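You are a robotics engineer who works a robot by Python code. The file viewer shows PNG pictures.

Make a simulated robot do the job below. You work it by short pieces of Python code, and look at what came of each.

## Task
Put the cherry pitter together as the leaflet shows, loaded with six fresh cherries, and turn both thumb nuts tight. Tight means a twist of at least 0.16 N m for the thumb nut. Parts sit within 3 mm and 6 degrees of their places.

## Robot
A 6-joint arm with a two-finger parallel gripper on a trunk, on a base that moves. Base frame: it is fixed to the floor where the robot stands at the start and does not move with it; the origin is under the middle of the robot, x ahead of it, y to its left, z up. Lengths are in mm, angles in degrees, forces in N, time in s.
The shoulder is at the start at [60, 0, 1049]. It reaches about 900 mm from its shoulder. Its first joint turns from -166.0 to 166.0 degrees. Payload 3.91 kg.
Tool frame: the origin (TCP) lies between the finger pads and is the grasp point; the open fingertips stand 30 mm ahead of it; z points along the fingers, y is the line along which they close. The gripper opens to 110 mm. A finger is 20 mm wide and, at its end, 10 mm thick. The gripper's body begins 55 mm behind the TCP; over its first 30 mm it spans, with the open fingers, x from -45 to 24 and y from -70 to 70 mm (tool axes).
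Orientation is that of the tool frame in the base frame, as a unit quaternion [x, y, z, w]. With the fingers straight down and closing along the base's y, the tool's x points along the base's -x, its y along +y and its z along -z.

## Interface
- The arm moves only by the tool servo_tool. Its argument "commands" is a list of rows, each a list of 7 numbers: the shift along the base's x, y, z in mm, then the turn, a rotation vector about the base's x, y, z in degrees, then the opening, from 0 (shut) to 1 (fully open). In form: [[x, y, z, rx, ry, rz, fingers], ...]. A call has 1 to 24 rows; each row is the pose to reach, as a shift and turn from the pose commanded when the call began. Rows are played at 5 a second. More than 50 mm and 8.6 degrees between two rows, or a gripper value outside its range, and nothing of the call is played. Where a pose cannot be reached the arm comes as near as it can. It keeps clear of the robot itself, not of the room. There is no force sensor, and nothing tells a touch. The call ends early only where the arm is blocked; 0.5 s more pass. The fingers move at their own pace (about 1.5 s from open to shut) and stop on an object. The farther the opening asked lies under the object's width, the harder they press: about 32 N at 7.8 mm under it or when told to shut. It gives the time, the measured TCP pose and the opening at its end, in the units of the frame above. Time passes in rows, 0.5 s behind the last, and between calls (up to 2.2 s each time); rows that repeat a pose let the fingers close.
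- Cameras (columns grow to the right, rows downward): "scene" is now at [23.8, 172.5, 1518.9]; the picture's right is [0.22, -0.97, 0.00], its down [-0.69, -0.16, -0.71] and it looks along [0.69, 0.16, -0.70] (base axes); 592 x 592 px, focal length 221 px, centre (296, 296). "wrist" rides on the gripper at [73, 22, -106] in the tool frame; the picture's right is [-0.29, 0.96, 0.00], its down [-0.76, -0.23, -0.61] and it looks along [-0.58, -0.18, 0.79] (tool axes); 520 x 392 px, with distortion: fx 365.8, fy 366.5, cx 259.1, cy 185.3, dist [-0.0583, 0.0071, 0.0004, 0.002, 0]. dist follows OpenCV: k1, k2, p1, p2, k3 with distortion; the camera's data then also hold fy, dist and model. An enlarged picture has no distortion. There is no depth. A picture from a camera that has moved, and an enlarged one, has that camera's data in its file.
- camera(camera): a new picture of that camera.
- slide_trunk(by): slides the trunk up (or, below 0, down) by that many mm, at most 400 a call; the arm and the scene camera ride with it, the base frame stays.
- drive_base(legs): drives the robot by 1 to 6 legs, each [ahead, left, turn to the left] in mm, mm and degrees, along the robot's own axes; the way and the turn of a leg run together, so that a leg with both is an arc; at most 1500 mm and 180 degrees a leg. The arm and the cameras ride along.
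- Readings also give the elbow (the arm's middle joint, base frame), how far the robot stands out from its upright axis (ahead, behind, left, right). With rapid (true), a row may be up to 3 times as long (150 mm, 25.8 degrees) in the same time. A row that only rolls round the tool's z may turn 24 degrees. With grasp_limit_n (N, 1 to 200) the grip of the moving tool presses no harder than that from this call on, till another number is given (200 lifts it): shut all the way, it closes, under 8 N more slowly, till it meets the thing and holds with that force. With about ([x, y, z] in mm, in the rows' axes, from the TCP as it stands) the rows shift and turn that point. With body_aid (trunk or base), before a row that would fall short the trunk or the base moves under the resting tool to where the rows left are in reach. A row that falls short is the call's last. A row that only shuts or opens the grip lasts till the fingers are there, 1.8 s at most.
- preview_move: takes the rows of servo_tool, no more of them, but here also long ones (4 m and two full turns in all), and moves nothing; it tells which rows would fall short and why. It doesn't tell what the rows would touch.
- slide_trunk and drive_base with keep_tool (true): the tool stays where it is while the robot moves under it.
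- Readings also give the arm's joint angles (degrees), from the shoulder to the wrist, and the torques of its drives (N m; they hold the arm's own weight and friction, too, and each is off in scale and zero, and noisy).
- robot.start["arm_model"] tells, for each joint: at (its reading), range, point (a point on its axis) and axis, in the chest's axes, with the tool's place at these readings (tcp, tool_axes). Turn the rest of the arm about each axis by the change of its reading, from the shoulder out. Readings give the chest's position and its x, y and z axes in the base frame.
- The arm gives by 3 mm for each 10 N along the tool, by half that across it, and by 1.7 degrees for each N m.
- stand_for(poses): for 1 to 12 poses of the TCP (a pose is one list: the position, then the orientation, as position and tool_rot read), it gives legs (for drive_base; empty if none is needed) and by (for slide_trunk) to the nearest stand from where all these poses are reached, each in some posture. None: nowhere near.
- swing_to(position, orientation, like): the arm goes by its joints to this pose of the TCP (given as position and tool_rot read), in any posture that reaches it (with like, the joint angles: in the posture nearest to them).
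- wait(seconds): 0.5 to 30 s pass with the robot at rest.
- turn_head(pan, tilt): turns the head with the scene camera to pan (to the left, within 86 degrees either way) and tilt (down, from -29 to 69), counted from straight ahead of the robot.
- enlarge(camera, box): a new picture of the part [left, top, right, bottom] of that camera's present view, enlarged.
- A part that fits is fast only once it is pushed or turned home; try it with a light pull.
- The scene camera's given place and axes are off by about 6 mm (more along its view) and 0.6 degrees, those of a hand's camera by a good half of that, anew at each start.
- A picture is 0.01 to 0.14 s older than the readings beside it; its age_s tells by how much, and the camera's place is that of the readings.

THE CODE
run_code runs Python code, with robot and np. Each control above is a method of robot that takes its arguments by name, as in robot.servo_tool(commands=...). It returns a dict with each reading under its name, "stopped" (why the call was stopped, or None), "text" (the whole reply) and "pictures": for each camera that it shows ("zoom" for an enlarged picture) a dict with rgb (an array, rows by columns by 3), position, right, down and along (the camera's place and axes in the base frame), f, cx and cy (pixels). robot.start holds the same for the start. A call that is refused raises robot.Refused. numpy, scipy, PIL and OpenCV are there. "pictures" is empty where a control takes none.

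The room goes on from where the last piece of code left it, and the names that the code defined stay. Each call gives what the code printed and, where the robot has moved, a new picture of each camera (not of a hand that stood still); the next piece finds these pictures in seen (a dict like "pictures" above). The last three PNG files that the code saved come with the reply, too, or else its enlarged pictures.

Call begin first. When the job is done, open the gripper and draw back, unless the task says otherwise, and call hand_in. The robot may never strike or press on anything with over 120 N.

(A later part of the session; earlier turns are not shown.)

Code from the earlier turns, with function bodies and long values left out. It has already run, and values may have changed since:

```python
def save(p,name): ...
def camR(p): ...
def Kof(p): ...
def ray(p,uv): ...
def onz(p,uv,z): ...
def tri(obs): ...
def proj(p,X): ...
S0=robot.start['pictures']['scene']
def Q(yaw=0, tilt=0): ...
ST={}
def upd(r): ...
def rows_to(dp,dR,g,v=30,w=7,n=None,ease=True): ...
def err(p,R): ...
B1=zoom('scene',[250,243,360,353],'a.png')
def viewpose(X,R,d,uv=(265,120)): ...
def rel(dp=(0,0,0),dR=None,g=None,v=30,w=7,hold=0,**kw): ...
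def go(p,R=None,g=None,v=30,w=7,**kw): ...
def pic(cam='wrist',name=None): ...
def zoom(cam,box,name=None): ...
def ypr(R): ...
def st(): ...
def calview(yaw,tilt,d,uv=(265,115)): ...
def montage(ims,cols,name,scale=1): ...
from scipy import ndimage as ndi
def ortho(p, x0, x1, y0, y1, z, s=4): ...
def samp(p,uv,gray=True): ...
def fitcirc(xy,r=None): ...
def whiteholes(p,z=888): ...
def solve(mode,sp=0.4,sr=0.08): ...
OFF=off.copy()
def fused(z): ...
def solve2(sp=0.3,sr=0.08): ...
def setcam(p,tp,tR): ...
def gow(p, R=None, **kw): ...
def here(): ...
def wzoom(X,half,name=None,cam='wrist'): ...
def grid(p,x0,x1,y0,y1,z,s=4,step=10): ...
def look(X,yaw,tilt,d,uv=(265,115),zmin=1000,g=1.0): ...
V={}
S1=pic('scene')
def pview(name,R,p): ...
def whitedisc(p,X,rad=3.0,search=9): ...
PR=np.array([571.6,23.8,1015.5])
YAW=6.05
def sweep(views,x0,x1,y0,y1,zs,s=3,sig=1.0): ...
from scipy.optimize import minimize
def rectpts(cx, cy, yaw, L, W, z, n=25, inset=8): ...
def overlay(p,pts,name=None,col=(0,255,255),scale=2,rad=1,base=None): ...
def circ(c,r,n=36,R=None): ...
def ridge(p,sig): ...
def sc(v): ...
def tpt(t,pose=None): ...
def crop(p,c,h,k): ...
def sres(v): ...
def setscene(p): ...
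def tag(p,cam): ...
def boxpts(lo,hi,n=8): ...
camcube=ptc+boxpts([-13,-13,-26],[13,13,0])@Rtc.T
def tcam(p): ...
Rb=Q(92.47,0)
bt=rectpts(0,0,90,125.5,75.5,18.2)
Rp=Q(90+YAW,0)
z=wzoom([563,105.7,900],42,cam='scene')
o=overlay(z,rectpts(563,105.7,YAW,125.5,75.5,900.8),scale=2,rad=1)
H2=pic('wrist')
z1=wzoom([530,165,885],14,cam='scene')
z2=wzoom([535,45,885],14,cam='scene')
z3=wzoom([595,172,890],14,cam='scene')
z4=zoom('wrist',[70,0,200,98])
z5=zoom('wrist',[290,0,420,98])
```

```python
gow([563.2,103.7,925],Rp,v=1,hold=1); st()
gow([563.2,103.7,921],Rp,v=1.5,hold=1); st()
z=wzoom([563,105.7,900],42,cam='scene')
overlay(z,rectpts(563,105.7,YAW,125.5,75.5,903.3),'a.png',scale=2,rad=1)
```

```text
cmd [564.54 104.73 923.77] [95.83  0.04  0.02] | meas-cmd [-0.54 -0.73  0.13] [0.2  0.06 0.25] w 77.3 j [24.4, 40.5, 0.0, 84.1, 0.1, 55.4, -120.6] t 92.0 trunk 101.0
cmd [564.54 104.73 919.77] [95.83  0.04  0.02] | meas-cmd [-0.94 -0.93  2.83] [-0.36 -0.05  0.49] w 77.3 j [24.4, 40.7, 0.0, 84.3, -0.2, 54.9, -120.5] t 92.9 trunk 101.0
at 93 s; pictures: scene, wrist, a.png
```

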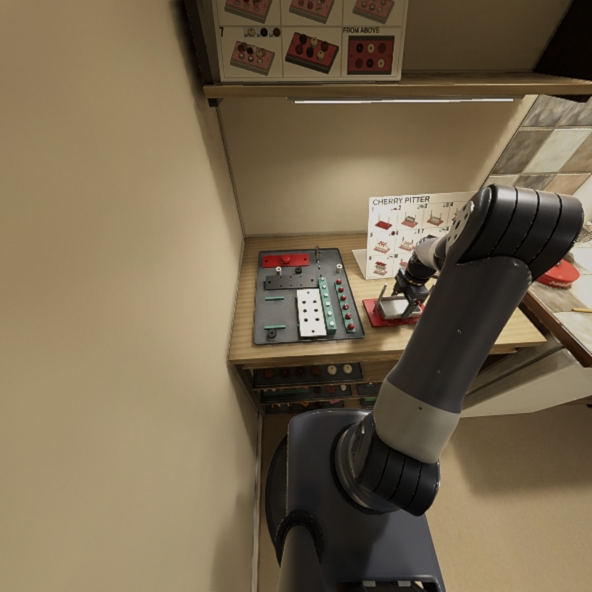

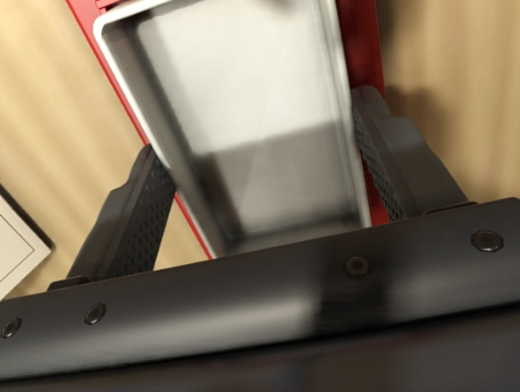

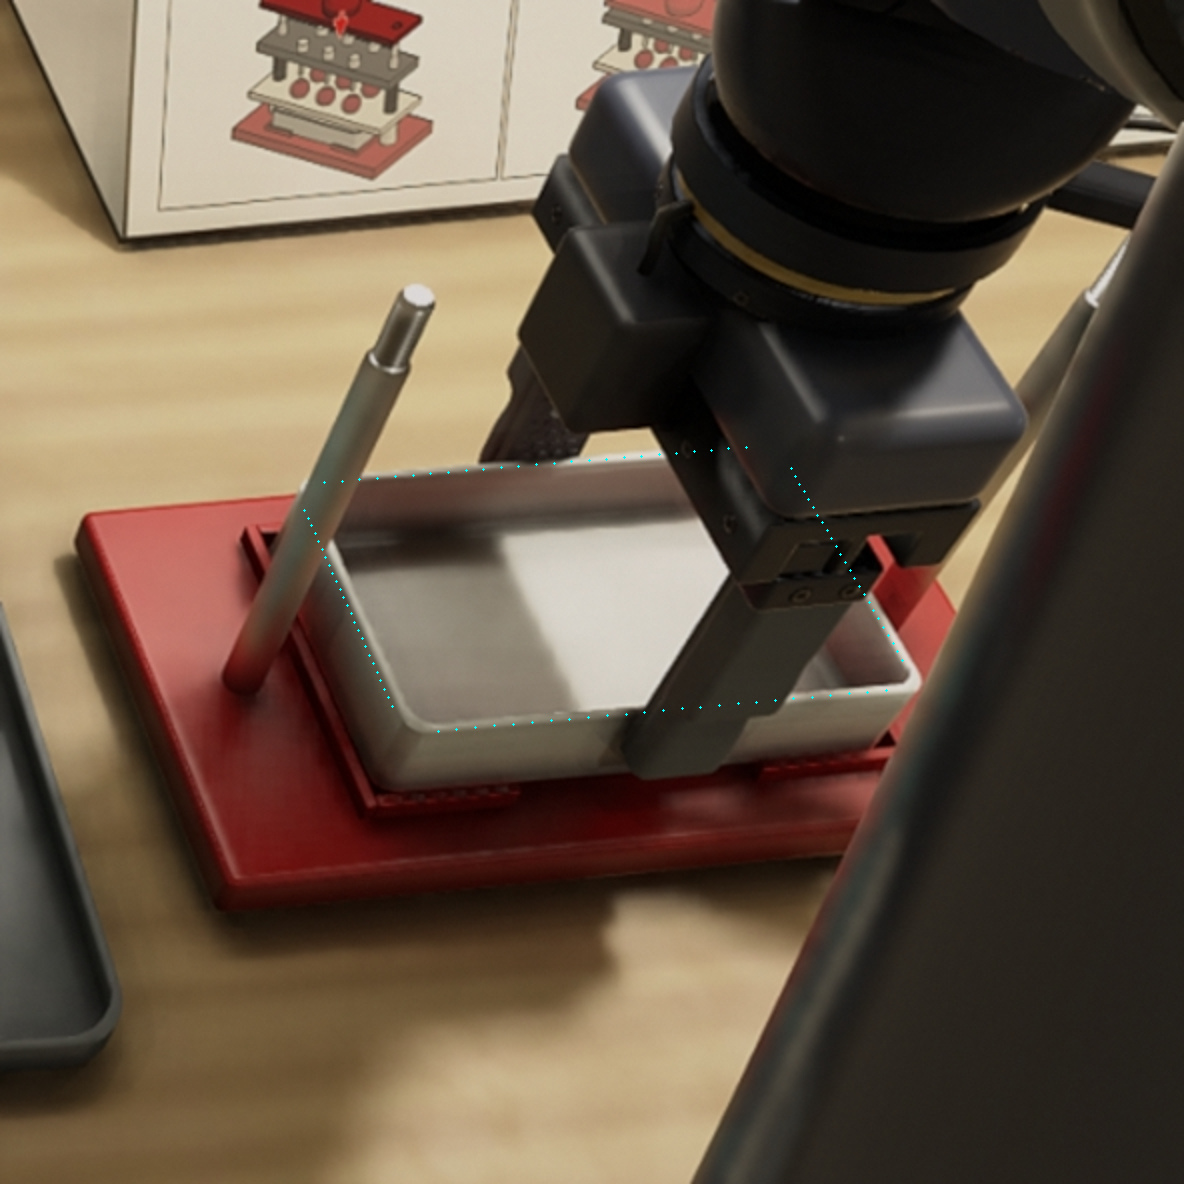

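```python
rel([0,0,1],v=1); rel(g=96/110,hold=1); st()
rel([0,0,30],v=12); gow([563,105,1090],Rp)
R=Q(60,-15); gow(viewpose([563,105,900],R,330,(255,110)),R,hold=1); st()
z=wzoom([[500,10,885],[620,10,885],[490,200,885],[610,210,885]],0); V['c1']=z
views=[z,wzoom([563,105.7,900],42,cam='scene')]
RG=[ridge(p,2.0) for p in views]
s=minimize(sc,[563,105.3,6,125.5,75.5,903],method='Powell',options=dict(xtol=1e-2)); print(s.x)
save(grid(z,490,640,0,210,882,5),'a.png'); overlay(views[1],rectpts(*s.x),'b.png',scale=2)
```

```text
cmd [564.54 104.73 920.77] [95.83  0.04  0.02] | meas-cmd [-0.84 -1.13  1.33] [-0.36 -0.05  0.49] w 96.6 j [24.4, 40.7, 0.0, 84.3, -0.2, 54.9, -120.5] t 94.0 trunk 101.0
cmd [ 539.56  107.14 1100.04] [ 59.79 -14.98   0.05] | meas-cmd [-1.26  0.26  1.26] [-0.29  0.21  0.11] w 96.6 j [18.6, 25.9, 0.0, 74.5, -15.1, 83.0, -76.2] t 98.3 trunk 101.0
[563.4  104.73   6.22 125.06  75.36 902.98]
at 98 s; pictures: scene, wrist, a.png, b.png
```

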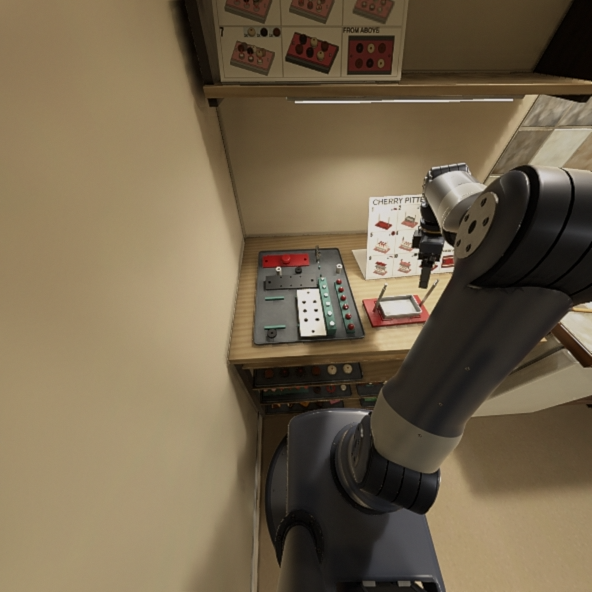

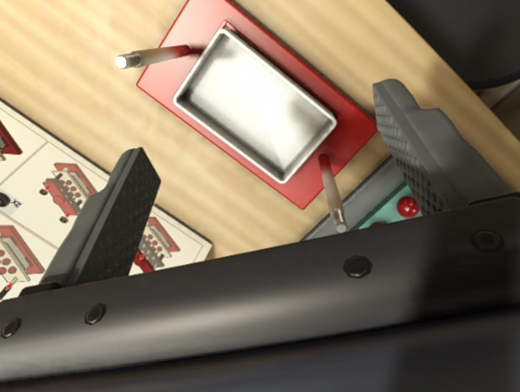

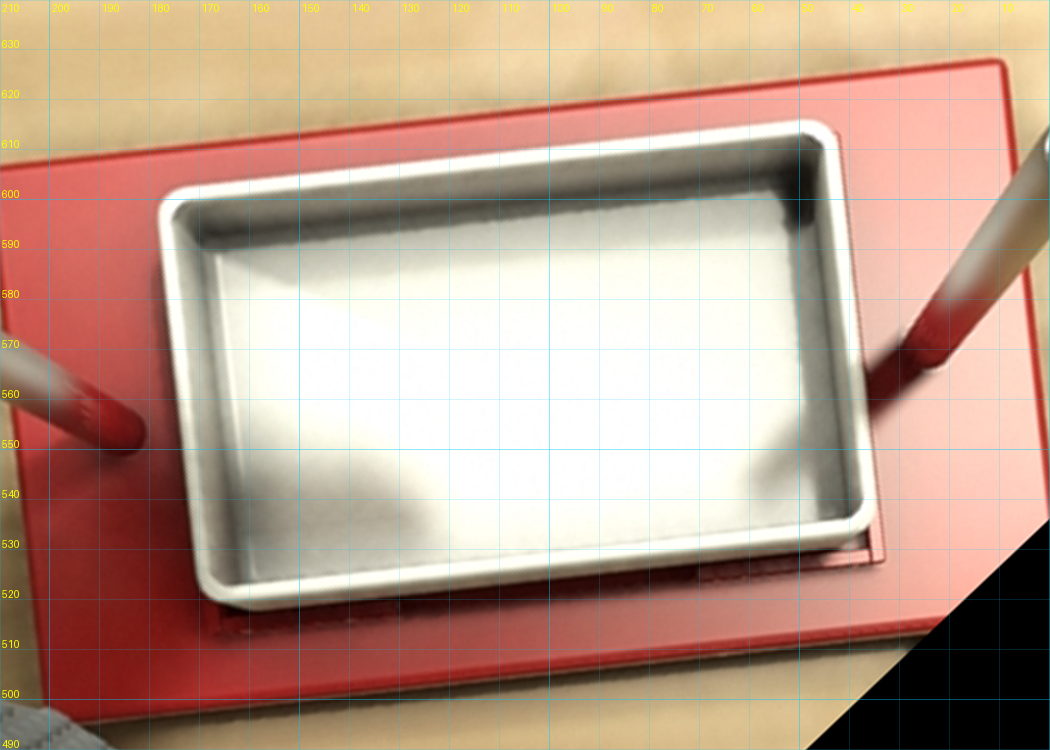

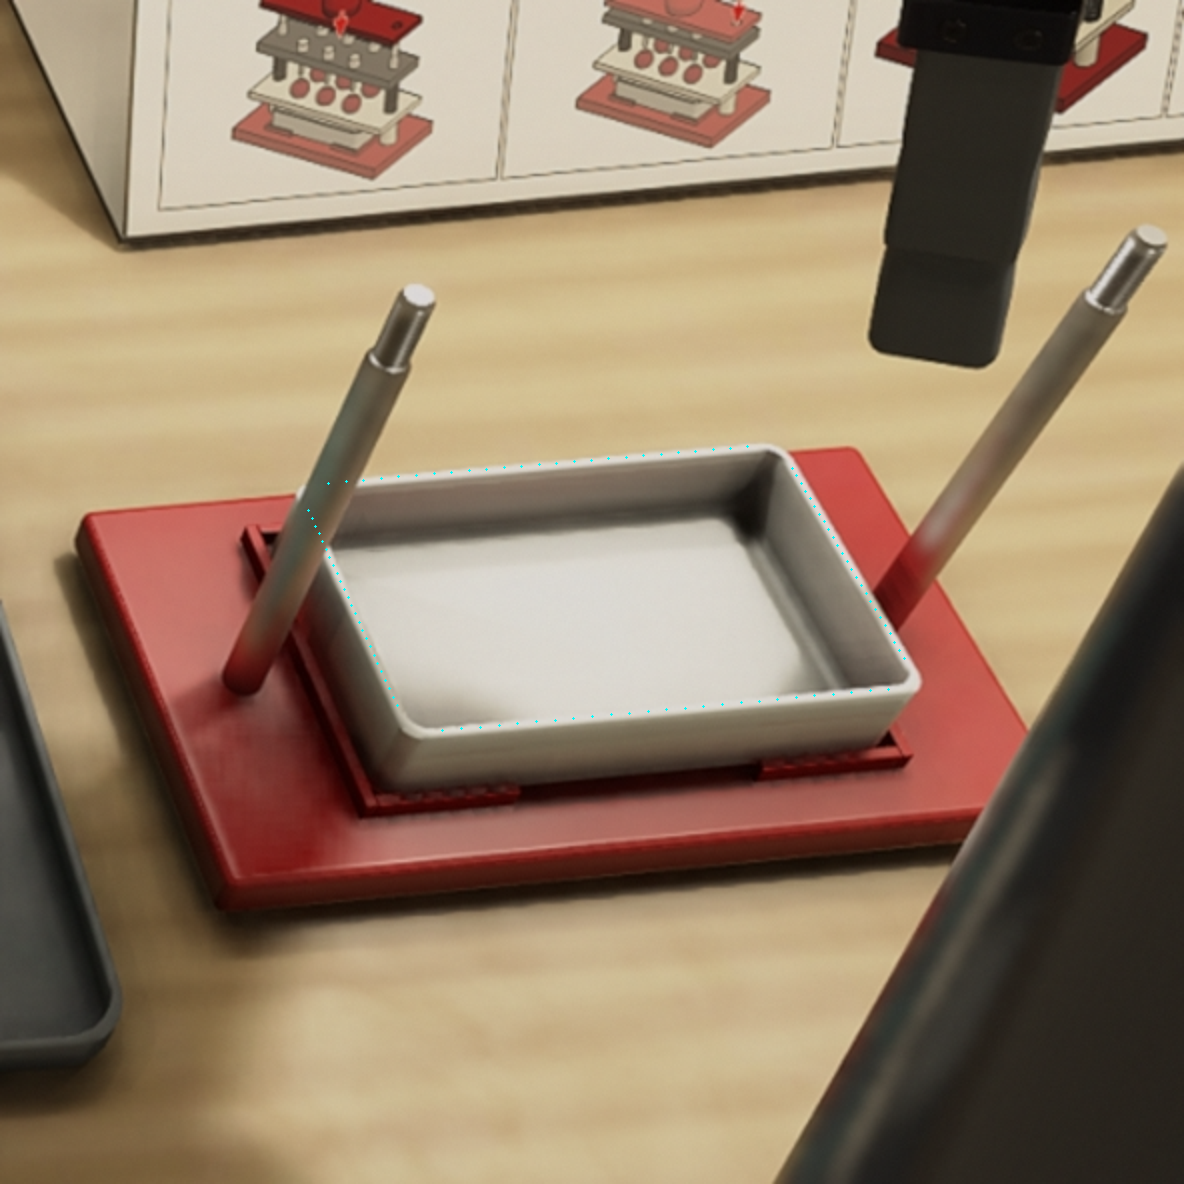

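```python
t3,t4,t5=V['t3z'],V['t4z'],V['t5z']
items={'spL':[(t4,(317,108)),(t3,(371,286)),(B1,(154,138.5))],
'spR':[(t5,(149,162)),(B1,(479.5,124.5))],
'nutA':[(t4,(143.5,185.5)),(t3,(217.5,335)),(t5,(491,53)),(B1,(261,142))],
'nutB':[(B1,(119,483.5)),(V['t2z'],(250,29))],
'blkL':[(t3,(420.5,129.5)),(B1,(106,211))],
'blkR':[(t3,(64,250.5)),(B1,(335,201))],
'redR':[(t4,(137,308)),(t5,(439,185)),(B1,(297.5,88.5))],
'redknob':[(t4,(292,273)),(B1,(192,79))],
'spr2top':[(t5,(344.5,249)),(B1,(369,55))],
'spr1top':[(t5,(366,311)),(B1,(361,18))],
}
for k,o in items.items():
    X,e=tri(o); print(k,X,np.round(e,2))
montage([crop(B1,(480,140),35,6),crop(B1,(365,60),52,4),crop(B1,(261,148),35,6),crop(B1,(440,450),52,4),crop(B1,(192,88),52,4),crop(B1,(540,450),52,4)],3,'a.png')
```

```text
spL [744.48 525.73 899.38] [0.63 0.27 0.66]
spR [761.14 284.27 897.9 ] [0.15 0.15]
nutA [762.82 446.98 879.68] [0.3  0.75 0.74 1.02]
nutB [466.93 534.56 879.18] [0.57 0.57]
blkL [688.71 558.48 881.19] [0.76 0.76]
blkR [698.48 393.6  881.43] [0.21 0.21]
redR [823.78 417.86 879.56] [0.19 0.95 1.11]
redknob [814.42 499.53 896.25] [0.36 0.36]
spr2top [830.41 362.89 907.2 ] [0.64 0.64]
spr1top [875.12 365.98 908.22] [0.36 0.36]
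at 98 s; pictures: a.png
```

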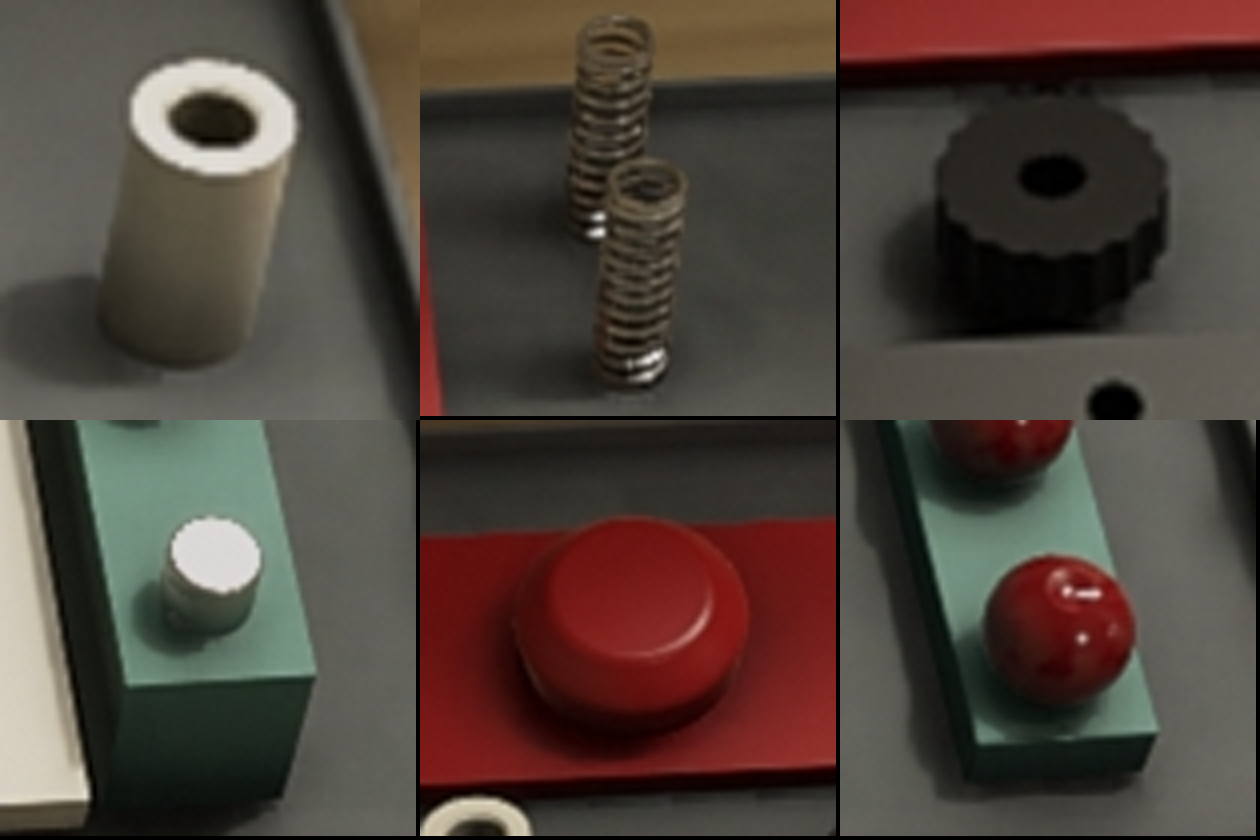

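```python
def edgefit(p,c,r,pol,search=1.5,n=72,R=None,sig=None,arc=None,rfix=None,chan=None,it=2):
    c=np.array(c,float); 
    s=p['f']/np.linalg.norm(c-p['position']); step=0.3/s
    ex,ey=(np.eye(3)[:2] if R is None else R.as_matrix().T[:2])
    im=p['rgb'].astype(np.float32); im=im.mean(2) if chan is None else im@np.array(chan,np.float32)
    for k in range(it):
        th=np.linspace(0,2*np.pi,n,endpoint=False) if arc is None else np.radians(np.linspace(arc[0],arc[1],n))
        rs=np.arange(max(0.2,r-search),r+search,step)
        xy=np.stack([np.outer(np.cos(th),rs),np.outer(np.sin(th),rs)],-1)
        P=c+xy[...,:1]*ex+xy[...,1:]*ey
        uv=proj(p,P.reshape(-1,3)).reshape(n,len(rs),2)
        I=ndi.map_coordinates(im,[uv[...,1],uv[...,0]],order=1,mode='nearest')
        G=ndi.gaussian_filter1d(I,sig or 4,axis=1,order=1); G=np.abs(G) if pol==0 else G*pol
        j=G.argmax(1); g=G.max(1); ok=(g>0.2*np.percentile(g,75))&(j>0)&(j<len(rs)-1)
        pts=xy[np.arange(n),j][ok]
        cc,rr,e=fitcirc(pts,rfix); c=c+cc[0]*ex+cc[1]*ey; r=rr; search=max(search*0.5,3/s)
    return c,round(float(r),2),round(float(e),2),int(ok.sum())
def tcp_for(X,R,t): return np.array(X,float)-R.apply(np.array(t,float))
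def prev(p,R):
    r=robot.preview_move(commands=[list(map(float,list(np.array(p)-here()[0])+list((R*here()[1].inv()).as_rotvec(degrees=True))+[ST['g']]))]); print(r['text'])
SPR=np.array([761.1,284.3,899.]);SPL=np.array([744.5,525.7,899.])
Rs=Q(-135,-27)
gow([540,300,1100],Q(-20,0),g=40/110)
gow([600,330,1060],Q(-135,-27))
gow(tcp_for(SPR+[0,0,60],Rs,[0,0,24]),Rs,hold=1); st()
z=wzoom(SPR,30); 
print(edgefit(z,SPR,10,-1,3),edgefit(z,SPR,5.7,1,3))
overlay(z,np.r_[circ(SPR,10),circ(SPR,5.7),circ(SPR-[0,0,34],5.7)],'a.png')
```

```text
cmd [754.73 277.62 979.16] [-135.24  -27.01   -0.05] | meas-cmd [-0.23  0.38  0.74] [-0.08 -0.09  0.31] w 40.5 j [9.0, 49.6, 0.0, 60.8, 26.2, 55.8, 113.7] t 107.2 trunk 101.0
(array([761.72, 283.7 , 899.  ]), 10.03, 0.01, 72) (array([761.79, 283.67, 899.  ]), 5.66, 0.01, 72)
at 107 s; pictures: scene, wrist, a.png
```

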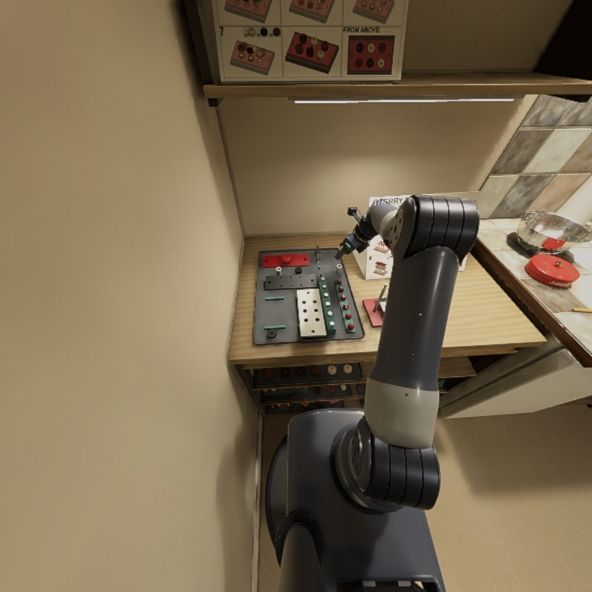

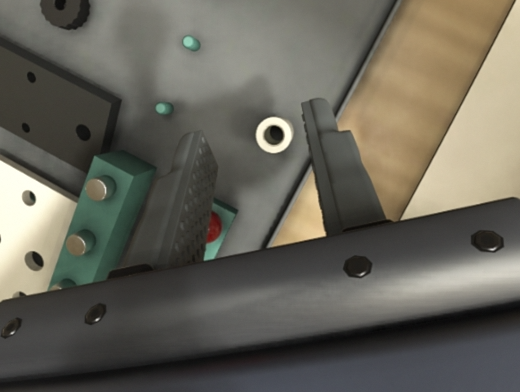

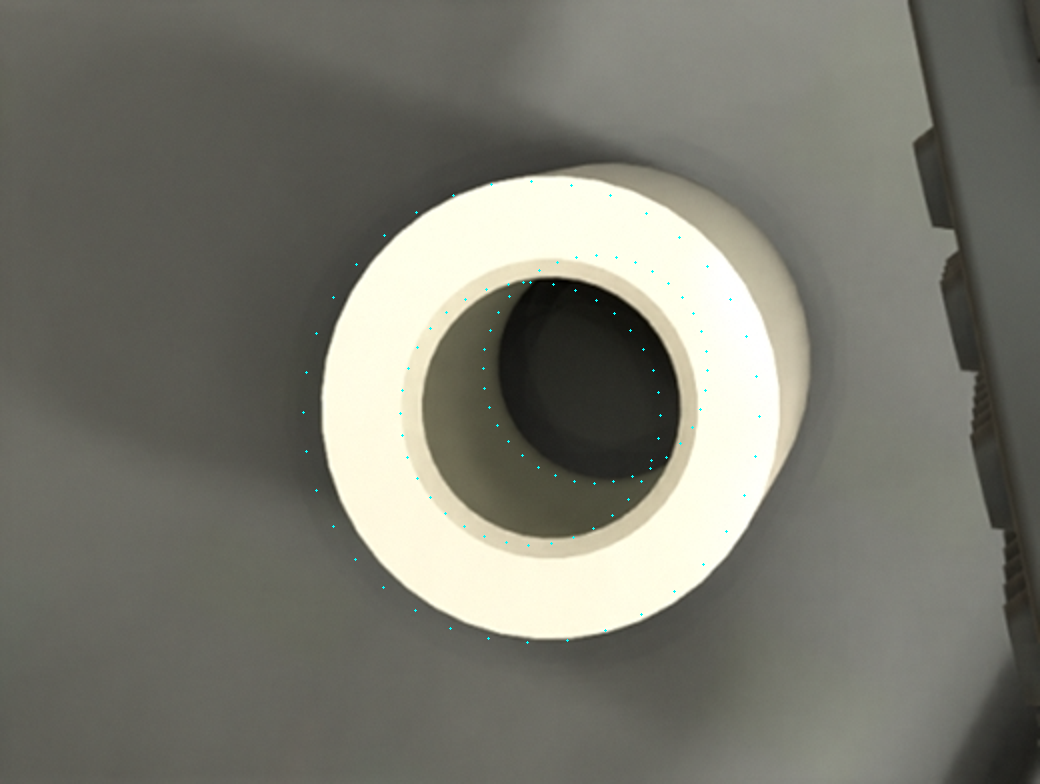

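```python
print(onz(V['t5'],(27,78),863),onz(V['t5'],(163,245),863))
print(tri([(S1,(370,197)),(S0,(339,217))]), onz(S1,(366,279),863))
SPR=np.array([761.75,283.7,899.])
body=np.r_[boxpts([-24,-62,-110],[24,62,-55],10),boxpts([-45,-22,-105],[-24,22,-70],5),camcube]
for yaw in (-135,-150,-165,135):
    R=Q(yaw,-27); p=tcp_for(SPR-[0,0,8],R,[0,0,24]); P=p+R.apply(body)
    k=P[:,1].argmin(); print(yaw,P[k],P[:,2].min())
zoom('scene',[325,190,415,290],'a.png')
```

```text
[717.22 179.12 863.  ] [907.92 200.36 863.  ]
(array([ 873.8 ,  194.69, 1127.17]), [np.float64(2.7779790622696527), np.float64(2.7779790622697043)]) [723.65 175.44 863.  ]
-135 [747.45 181.72 999.5 ] 950.493743417132
-150 [721.55 188.9  999.5 ] 950.493743417132
-165 [698.38 202.53 999.5 ] 950.493743417132
135 [ 745.4   238.53 1060.7 ] 950.493743417132
at 107 s; pictures: a.png
```

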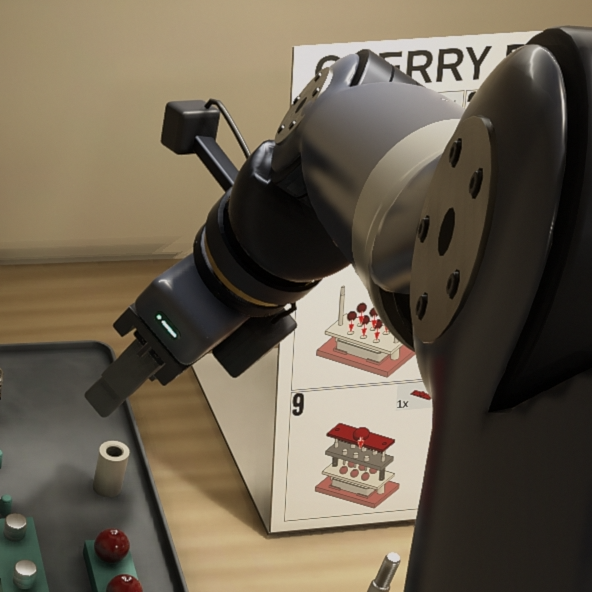

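```python
gow(tcp_for(SPR+[0,0,15],Rs,[0,0,24]),Rs,v=15,hold=1); st()
z=wzoom(SPR,36); c=edgefit(z,SPR,10,-1,2); print(c)
SPR=c[0]
gow(tcp_for(SPR-[0,0,8],Rs,[0,0,24]),Rs,v=10,hold=1); st()
rel(g=0,hold=1,grasp_limit_n=15); st()
rel([0,0,20],v=8); rel([0,0,50],hold=1); st()
def held_spacer():
    X=tpt([0,0,24])+[0,0,8]; z=wzoom(X,40); 
    a=edgefit(z,X,10,-1,1.5); b=edgefit(z,X,5.7,1,1.2); print(a,b)
    tp,tR=z['fp'],z['fR']; t=tR.inv().apply(a[0]-tp); print('top in tool',t)
    return z,t,a[0]
z,tS,X=held_spacer(); overlay(z,np.r_[circ(X,10),circ(X-[0,0,33.2],5.7)],'a.png')
```

```text
cmd [755.38 277.02 934.16] [-135.24  -27.01   -0.05] | meas-cmd [-1.48 -0.92  0.74] [-0.08 -0.09  0.31] w 40.5 j [9.1, 53.2, 0.0, 62.7, 28.1, 50.9, 110.5] t 108.6 trunk 101.0
(array([760.88, 283.6 , 899.  ]), 10.03, 0.01, 72)
cmd [754.51 276.92 911.16] [-135.24  -27.01   -0.05] | meas-cmd [-0.81 -0.52  0.64] [-0.18 -0.14  0.29] w 40.5 j [9.2, 55.0, 0.0, 63.4, 29.2, 48.7, 108.7] t 110.2 trunk 101.0
cmd [754.51 276.92 911.16] [-135.24  -27.01   -0.05] | meas-cmd [-1.11 -0.72  0.94] [-0.22 -0.03  0.3 ] w 19.3 j [9.1, 55.0, 0.0, 63.5, 29.0, 48.7, 108.9] t 112.0 trunk 101.0
cmd [754.51 276.92 981.16] [-135.24  -27.01   -0.05] | meas-cmd [-0.31  0.68  1.04] [-0.12  0.01  0.32] w 19.2 j [9.0, 49.3, 0.0, 60.7, 25.9, 56.1, 114.0] t 114.0 trunk 101.0
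(array([761.11, 284.24, 969.  ]), 9.98, 0.01, 62) (array([761.41, 283.79, 969.  ]), 5.97, 0.1, 72)
top in tool [ 3.81  0.31 16.63]
at 114 s; pictures: scene, wrist, a.png
```

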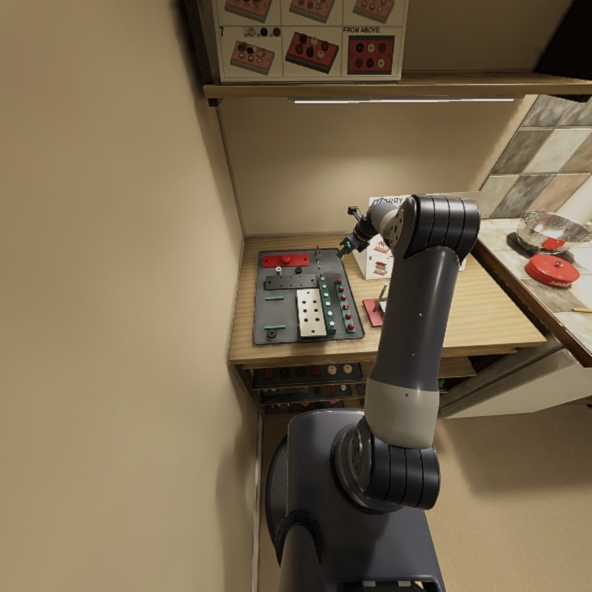

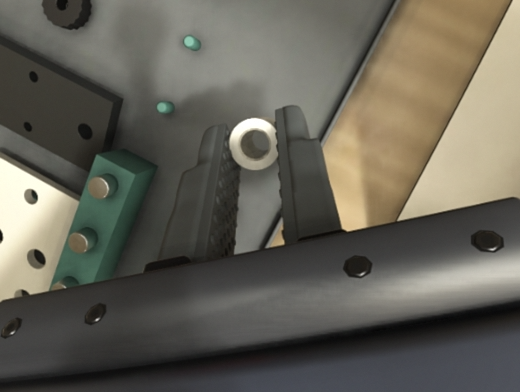

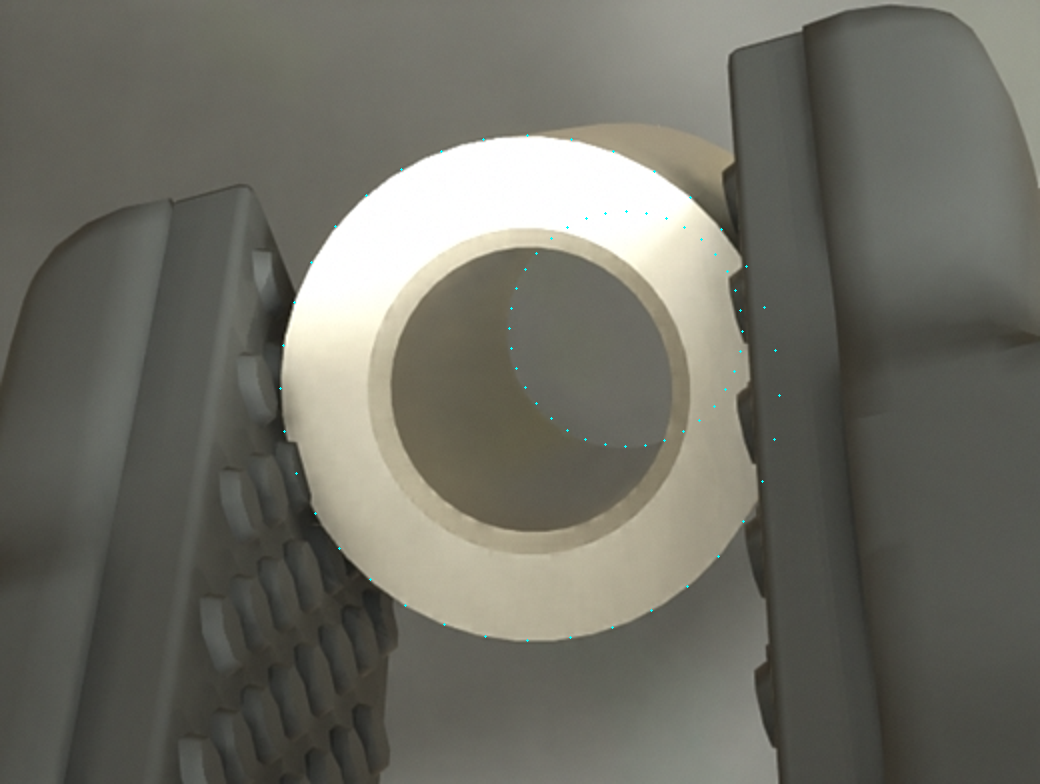

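```python
dn=Rs.inv().apply([0,0,-1]); tSb=tS+34*dn; print(tSb)
Rsp=Q(YAW-90,-27)
gow([680,290,1100],Q(-110,-27))
gow(tcp_for(PR+[0,0,40],Rsp,tSb),Rsp)
gow(tcp_for(PR+[0,0,5],Rsp,tSb),Rsp,v=12,hold=1); st()
z,t,X=held_spacer()
o=overlay(z,np.r_[circ(X,10),circ(X-[0,0,33.2],5.7)])
overlay(z,circ(PR,2.8),'a.png',base=o,col=(255,0,0))
zs=wzoom(PR,16,'b.png',cam='scene')
```

```text
[-11.62   0.31  46.92]
cmd [ 573.78   13.91 1066.36] [-84.18 -27.04  -0.03] | meas-cmd [-0.98 -0.81  0.74] [-0.09 -0.04  0.09] w 19.2 j [40.2, 49.0, 0.0, 46.0, 19.0, 104.2, 45.5] t 119.1 trunk 101.0
(array([ 571.58,   23.81, 1054.2 ]), 10.06, 0.03, 40) (array([ 571.63,   23.89, 1054.2 ]), 5.65, 0.01, 53)
top in tool [ 3.63  0.33 16.78]
at 119 s; pictures: scene, wrist, a.png, b.png
```

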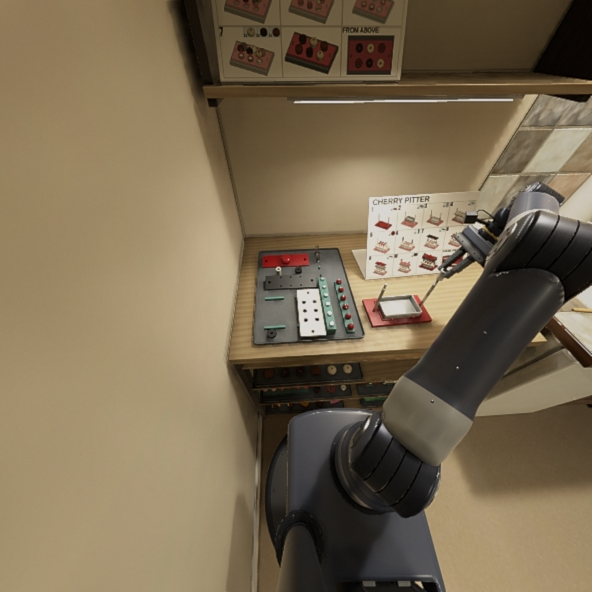

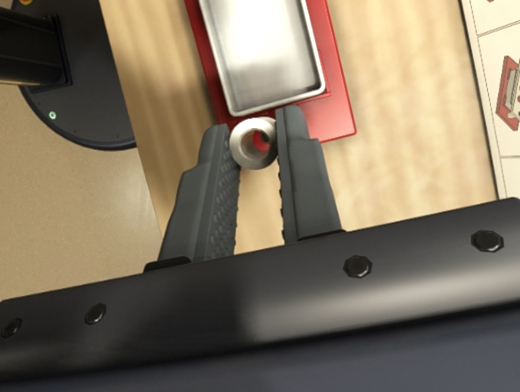

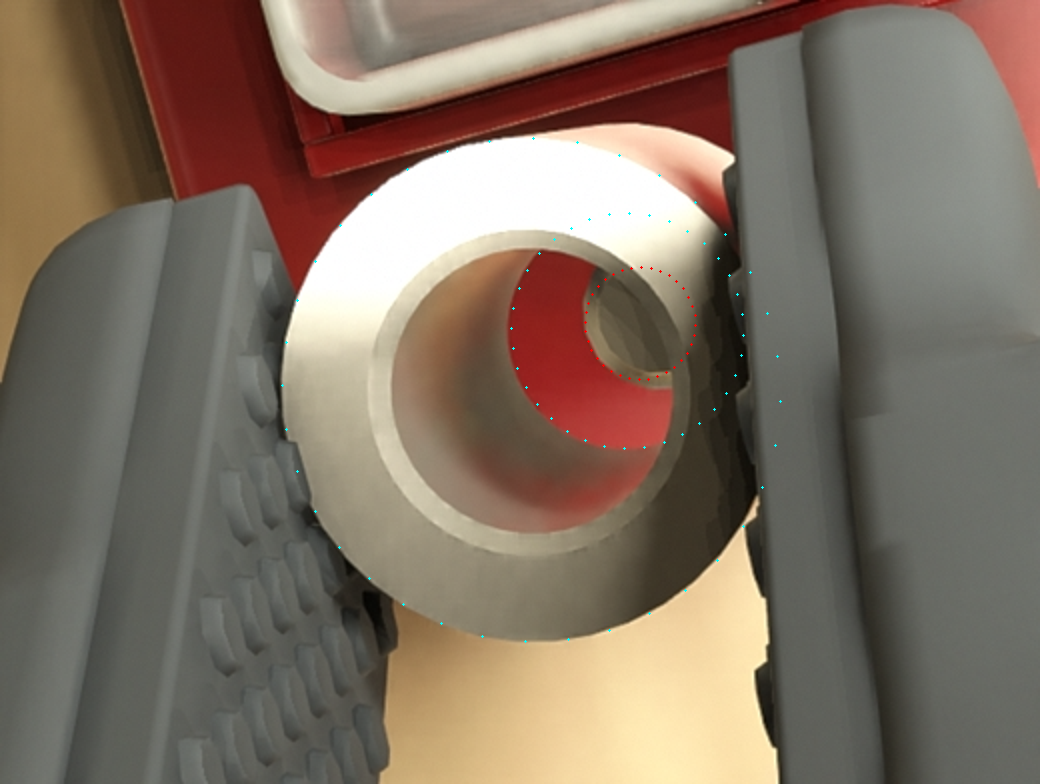

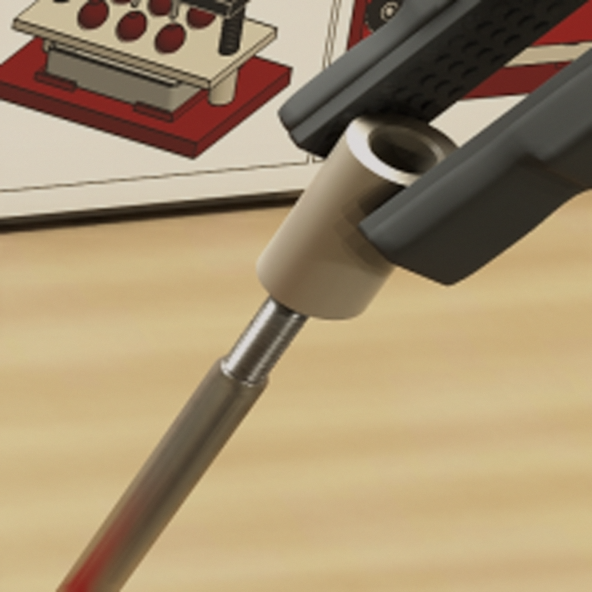

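```python
def tip_through(z,P,arc):
    c=edgefit(z,P-[0,0,1],4,-1,2.2,arc=arc,rfix=4,chan=[-0.5,1,0],it=3); return c
c=tip_through(z,PR,(160,270)); print(c, 'offset tip - spacer',c[0][:2]-X[:2])
overlay(z,circ(c[0],4),'a.png')
d=c[0][:2]-X[:2]
rel([d[0],d[1],-3],v=2,hold=1); st()
z,t,X=held_spacer(); c=tip_through(z,PR,(160,270)); print(c, 'offset tip - spacer',c[0][:2]-X[:2])
overlay(z,np.r_[circ(c[0],4),circ(X-[0,0,33.2],5.7)],'b.png')
```

```text
(array([ 566.27,   20.55, 1014.5 ]), 4.0, 0.08, 69) offset tip - spacer [-5.31 -3.26]
cmd [ 568.47   10.65 1063.36] [-84.18 -27.04  -0.03] | meas-cmd [-1.07 -1.75  3.24] [-0.18 -0.1  -0.01] w 19.2 j [40.7, 48.8, 0.0, 46.9, 18.7, 103.7, 44.7] t 120.6 trunk 101.0
(array([ 566.29,   20.19, 1051.2 ]), 10.1, 0.02, 39) (array([ 566.34,   20.25, 1051.2 ]), 5.67, 0.01, 54)
top in tool [ 3.29  0.21 17.39]
(array([ 557.05,   14.9 , 1014.5 ]), 4.0, 0.11, 68) offset tip - spacer [-9.24 -5.29]
at 121 s; pictures: scene, wrist, a.png, b.png
```

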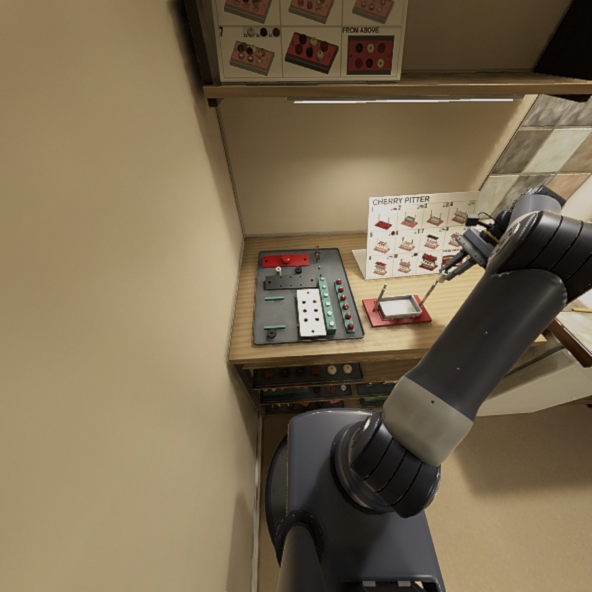

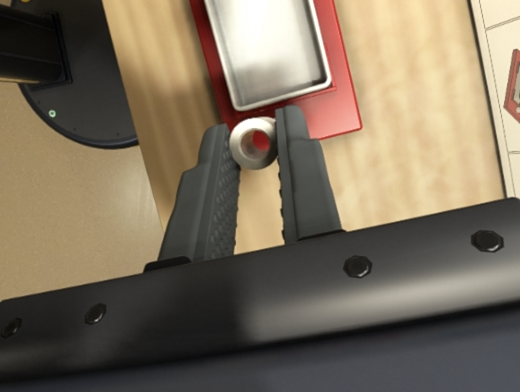

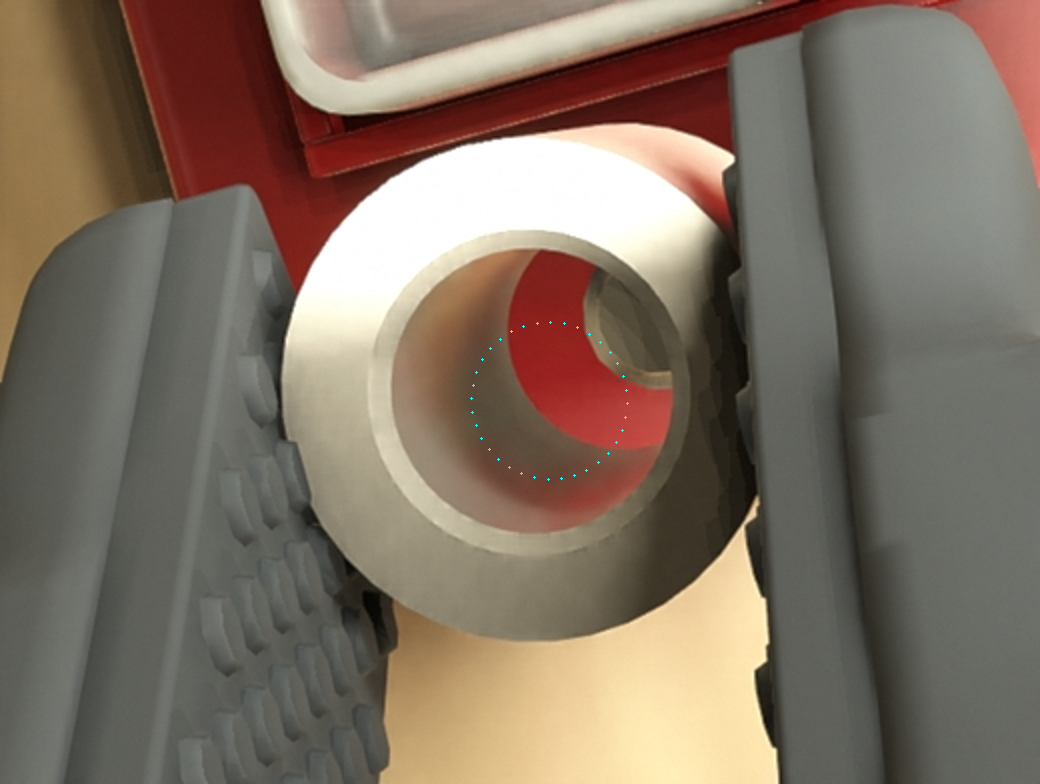

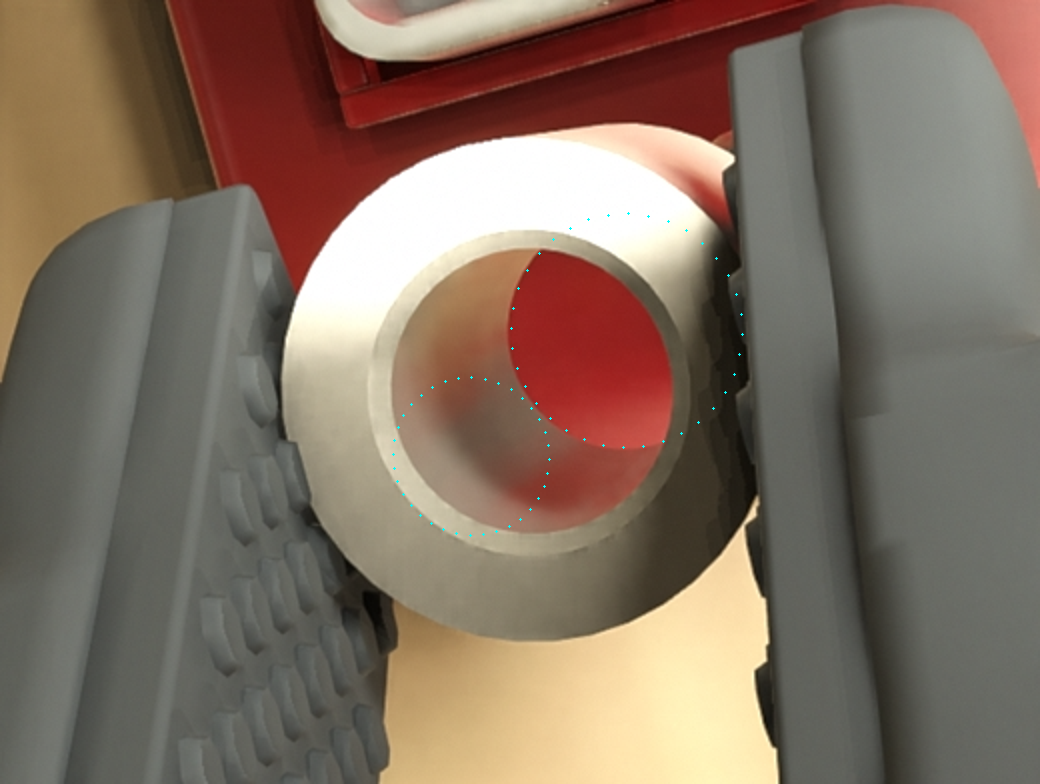

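```python
def circsearch(p,c,r,pol,rng=2.5,arc=(0,360),chan=None,R=None,n=48,dr=0.15,step=0.1,cap=None):
    c=np.array(c,float); ex,ey=(np.eye(3)[:2] if R is None else R.as_matrix().T[:2])
    im=p['rgb'].astype(np.float32); im=im.mean(2) if chan is None else im@np.array(chan,np.float32)
    im=ndi.gaussian_filter(im,1.0)
    th=np.radians(np.linspace(arc[0],arc[1],n,endpoint=False)); U=np.outer(np.cos(th),ex)+np.outer(np.sin(th),ey)
    o=np.arange(-rng,rng+1e-6,step); DX,DY=np.meshgrid(o,o,indexing='ij'); D=DX.reshape(-1,1)*ex+DY.reshape(-1,1)*ey
    def S(rr):
        uv=proj(p,(c+D[:,None]+rr*U[None]).reshape(-1,3)); return ndi.map_coordinates(im,[uv[:,1],uv[:,0]],order=1,mode='nearest').reshape(len(D),n)
    G=S(r+dr)-S(r-dr); G=np.abs(G) if pol==0 else G*pol
    G=np.sign(G)*np.sqrt(np.abs(G))
    s=G.mean(1); k=s.argmax(); return c+D[k],round(float(s[k]),2)
rel([0,0,3],v=3)
gow(tcp_for(PR+[1.0,0.5,4],Rsp,tSb),Rsp,v=3,hold=1); st()
z,t,X=held_spacer(); c=circsearch(z,PR-[0,0,1],4,-1,arc=(165,265),chan=[-0.5,1,0]); print(c,'offset tip - spacer',c[0][:2]-X[:2])
overlay(z,np.r_[circ(c[0],4),circ(X-[0,0,33.2],5.7)],'b.png')
```

```text
cmd [ 574.78   14.41 1065.36] [-84.18 -27.04  -0.03] | meas-cmd [-0.98 -0.61  0.24] [-0.09 -0.04  0.09] w 19.2 j [40.0, 49.2, 0.0, 46.0, 19.0, 104.0, 45.6] t 122.0 trunk 101.0
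(array([ 572.63,   24.34, 1053.2 ]), 10.03, 0.02, 39) (array([ 572.67,   24.42, 1053.2 ]), 5.62, 0.01, 60)
top in tool [ 3.77  0.36 16.55]
(array([ 571.9,   23.9, 1014.5]), 7.17) offset tip - spacer [-0.73 -0.44]
at 122 s; pictures: scene, wrist, b.png
```

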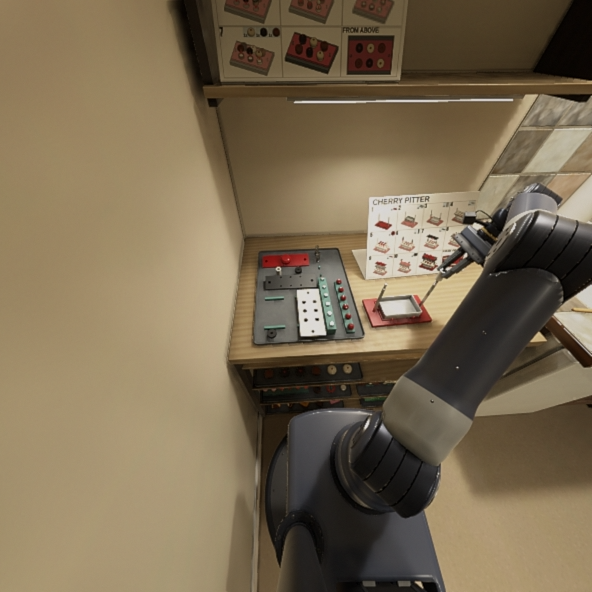

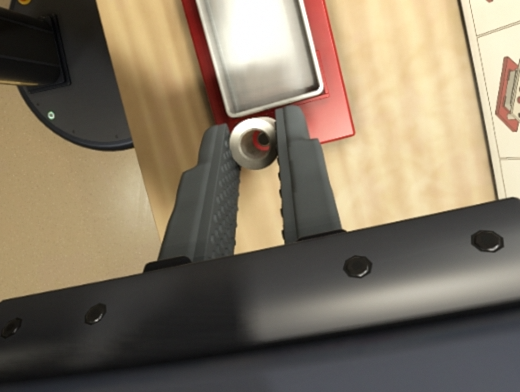

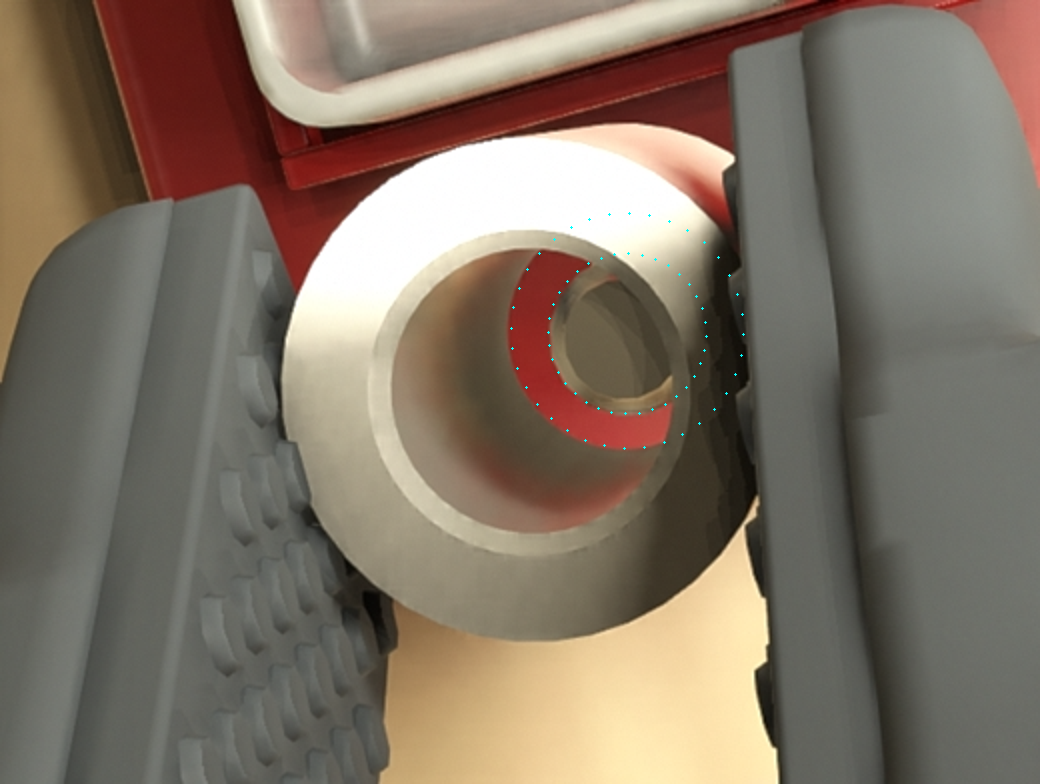

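```python
def lag(): return ST['p']-ST['cp']-OFF
def descend(total,step,v=None,thr=2.6,dxy=(0,0),verbose=True):
    n=int(np.ceil(total/step)); L=[]
    for i in range(n):
        r=rel([dxy[0]/n,dxy[1]/n,-total/n],v=v or max(2,step/3)); l=lag(); L.append(np.round(l,1).tolist())
        if l[2]>thr or r.get('bad'):
            print('LAG at',here()[0],L); return False
    if verbose: print('ok',here()[0],L)
    return True
rel([-0.6,-0.35,-2],v=2)
ok=descend(30,6)
if ok: ok=descend(15,8)
z,t,X=held_spacer(); save(z,'a.png'); wzoom(PR,16,'b.png',cam='scene')
```

```text
ok [ 572.84   13.03 1034.58] [[1.3, 0.4, 0.0], [0.4, 0.9, -1.1], [0.6, 0.1, 0.0], [-0.2, 1.3, -0.2], [0.3, -0.2, -0.3]]
ok [ 572.84   13.03 1019.58] [[-0.6, 0.1, -0.3], [0.1, 0.7, 0.4]]
(array([ 571.86,   24.33, 1006.2 ]), 10.01, 0.02, 38) (array([ 571.74,   24.67, 1006.2 ]), 5.48, 0.14, 58)
top in tool [ 3.7   0.31 16.71]
at 130 s; pictures: scene, wrist, a.png, b.png
```

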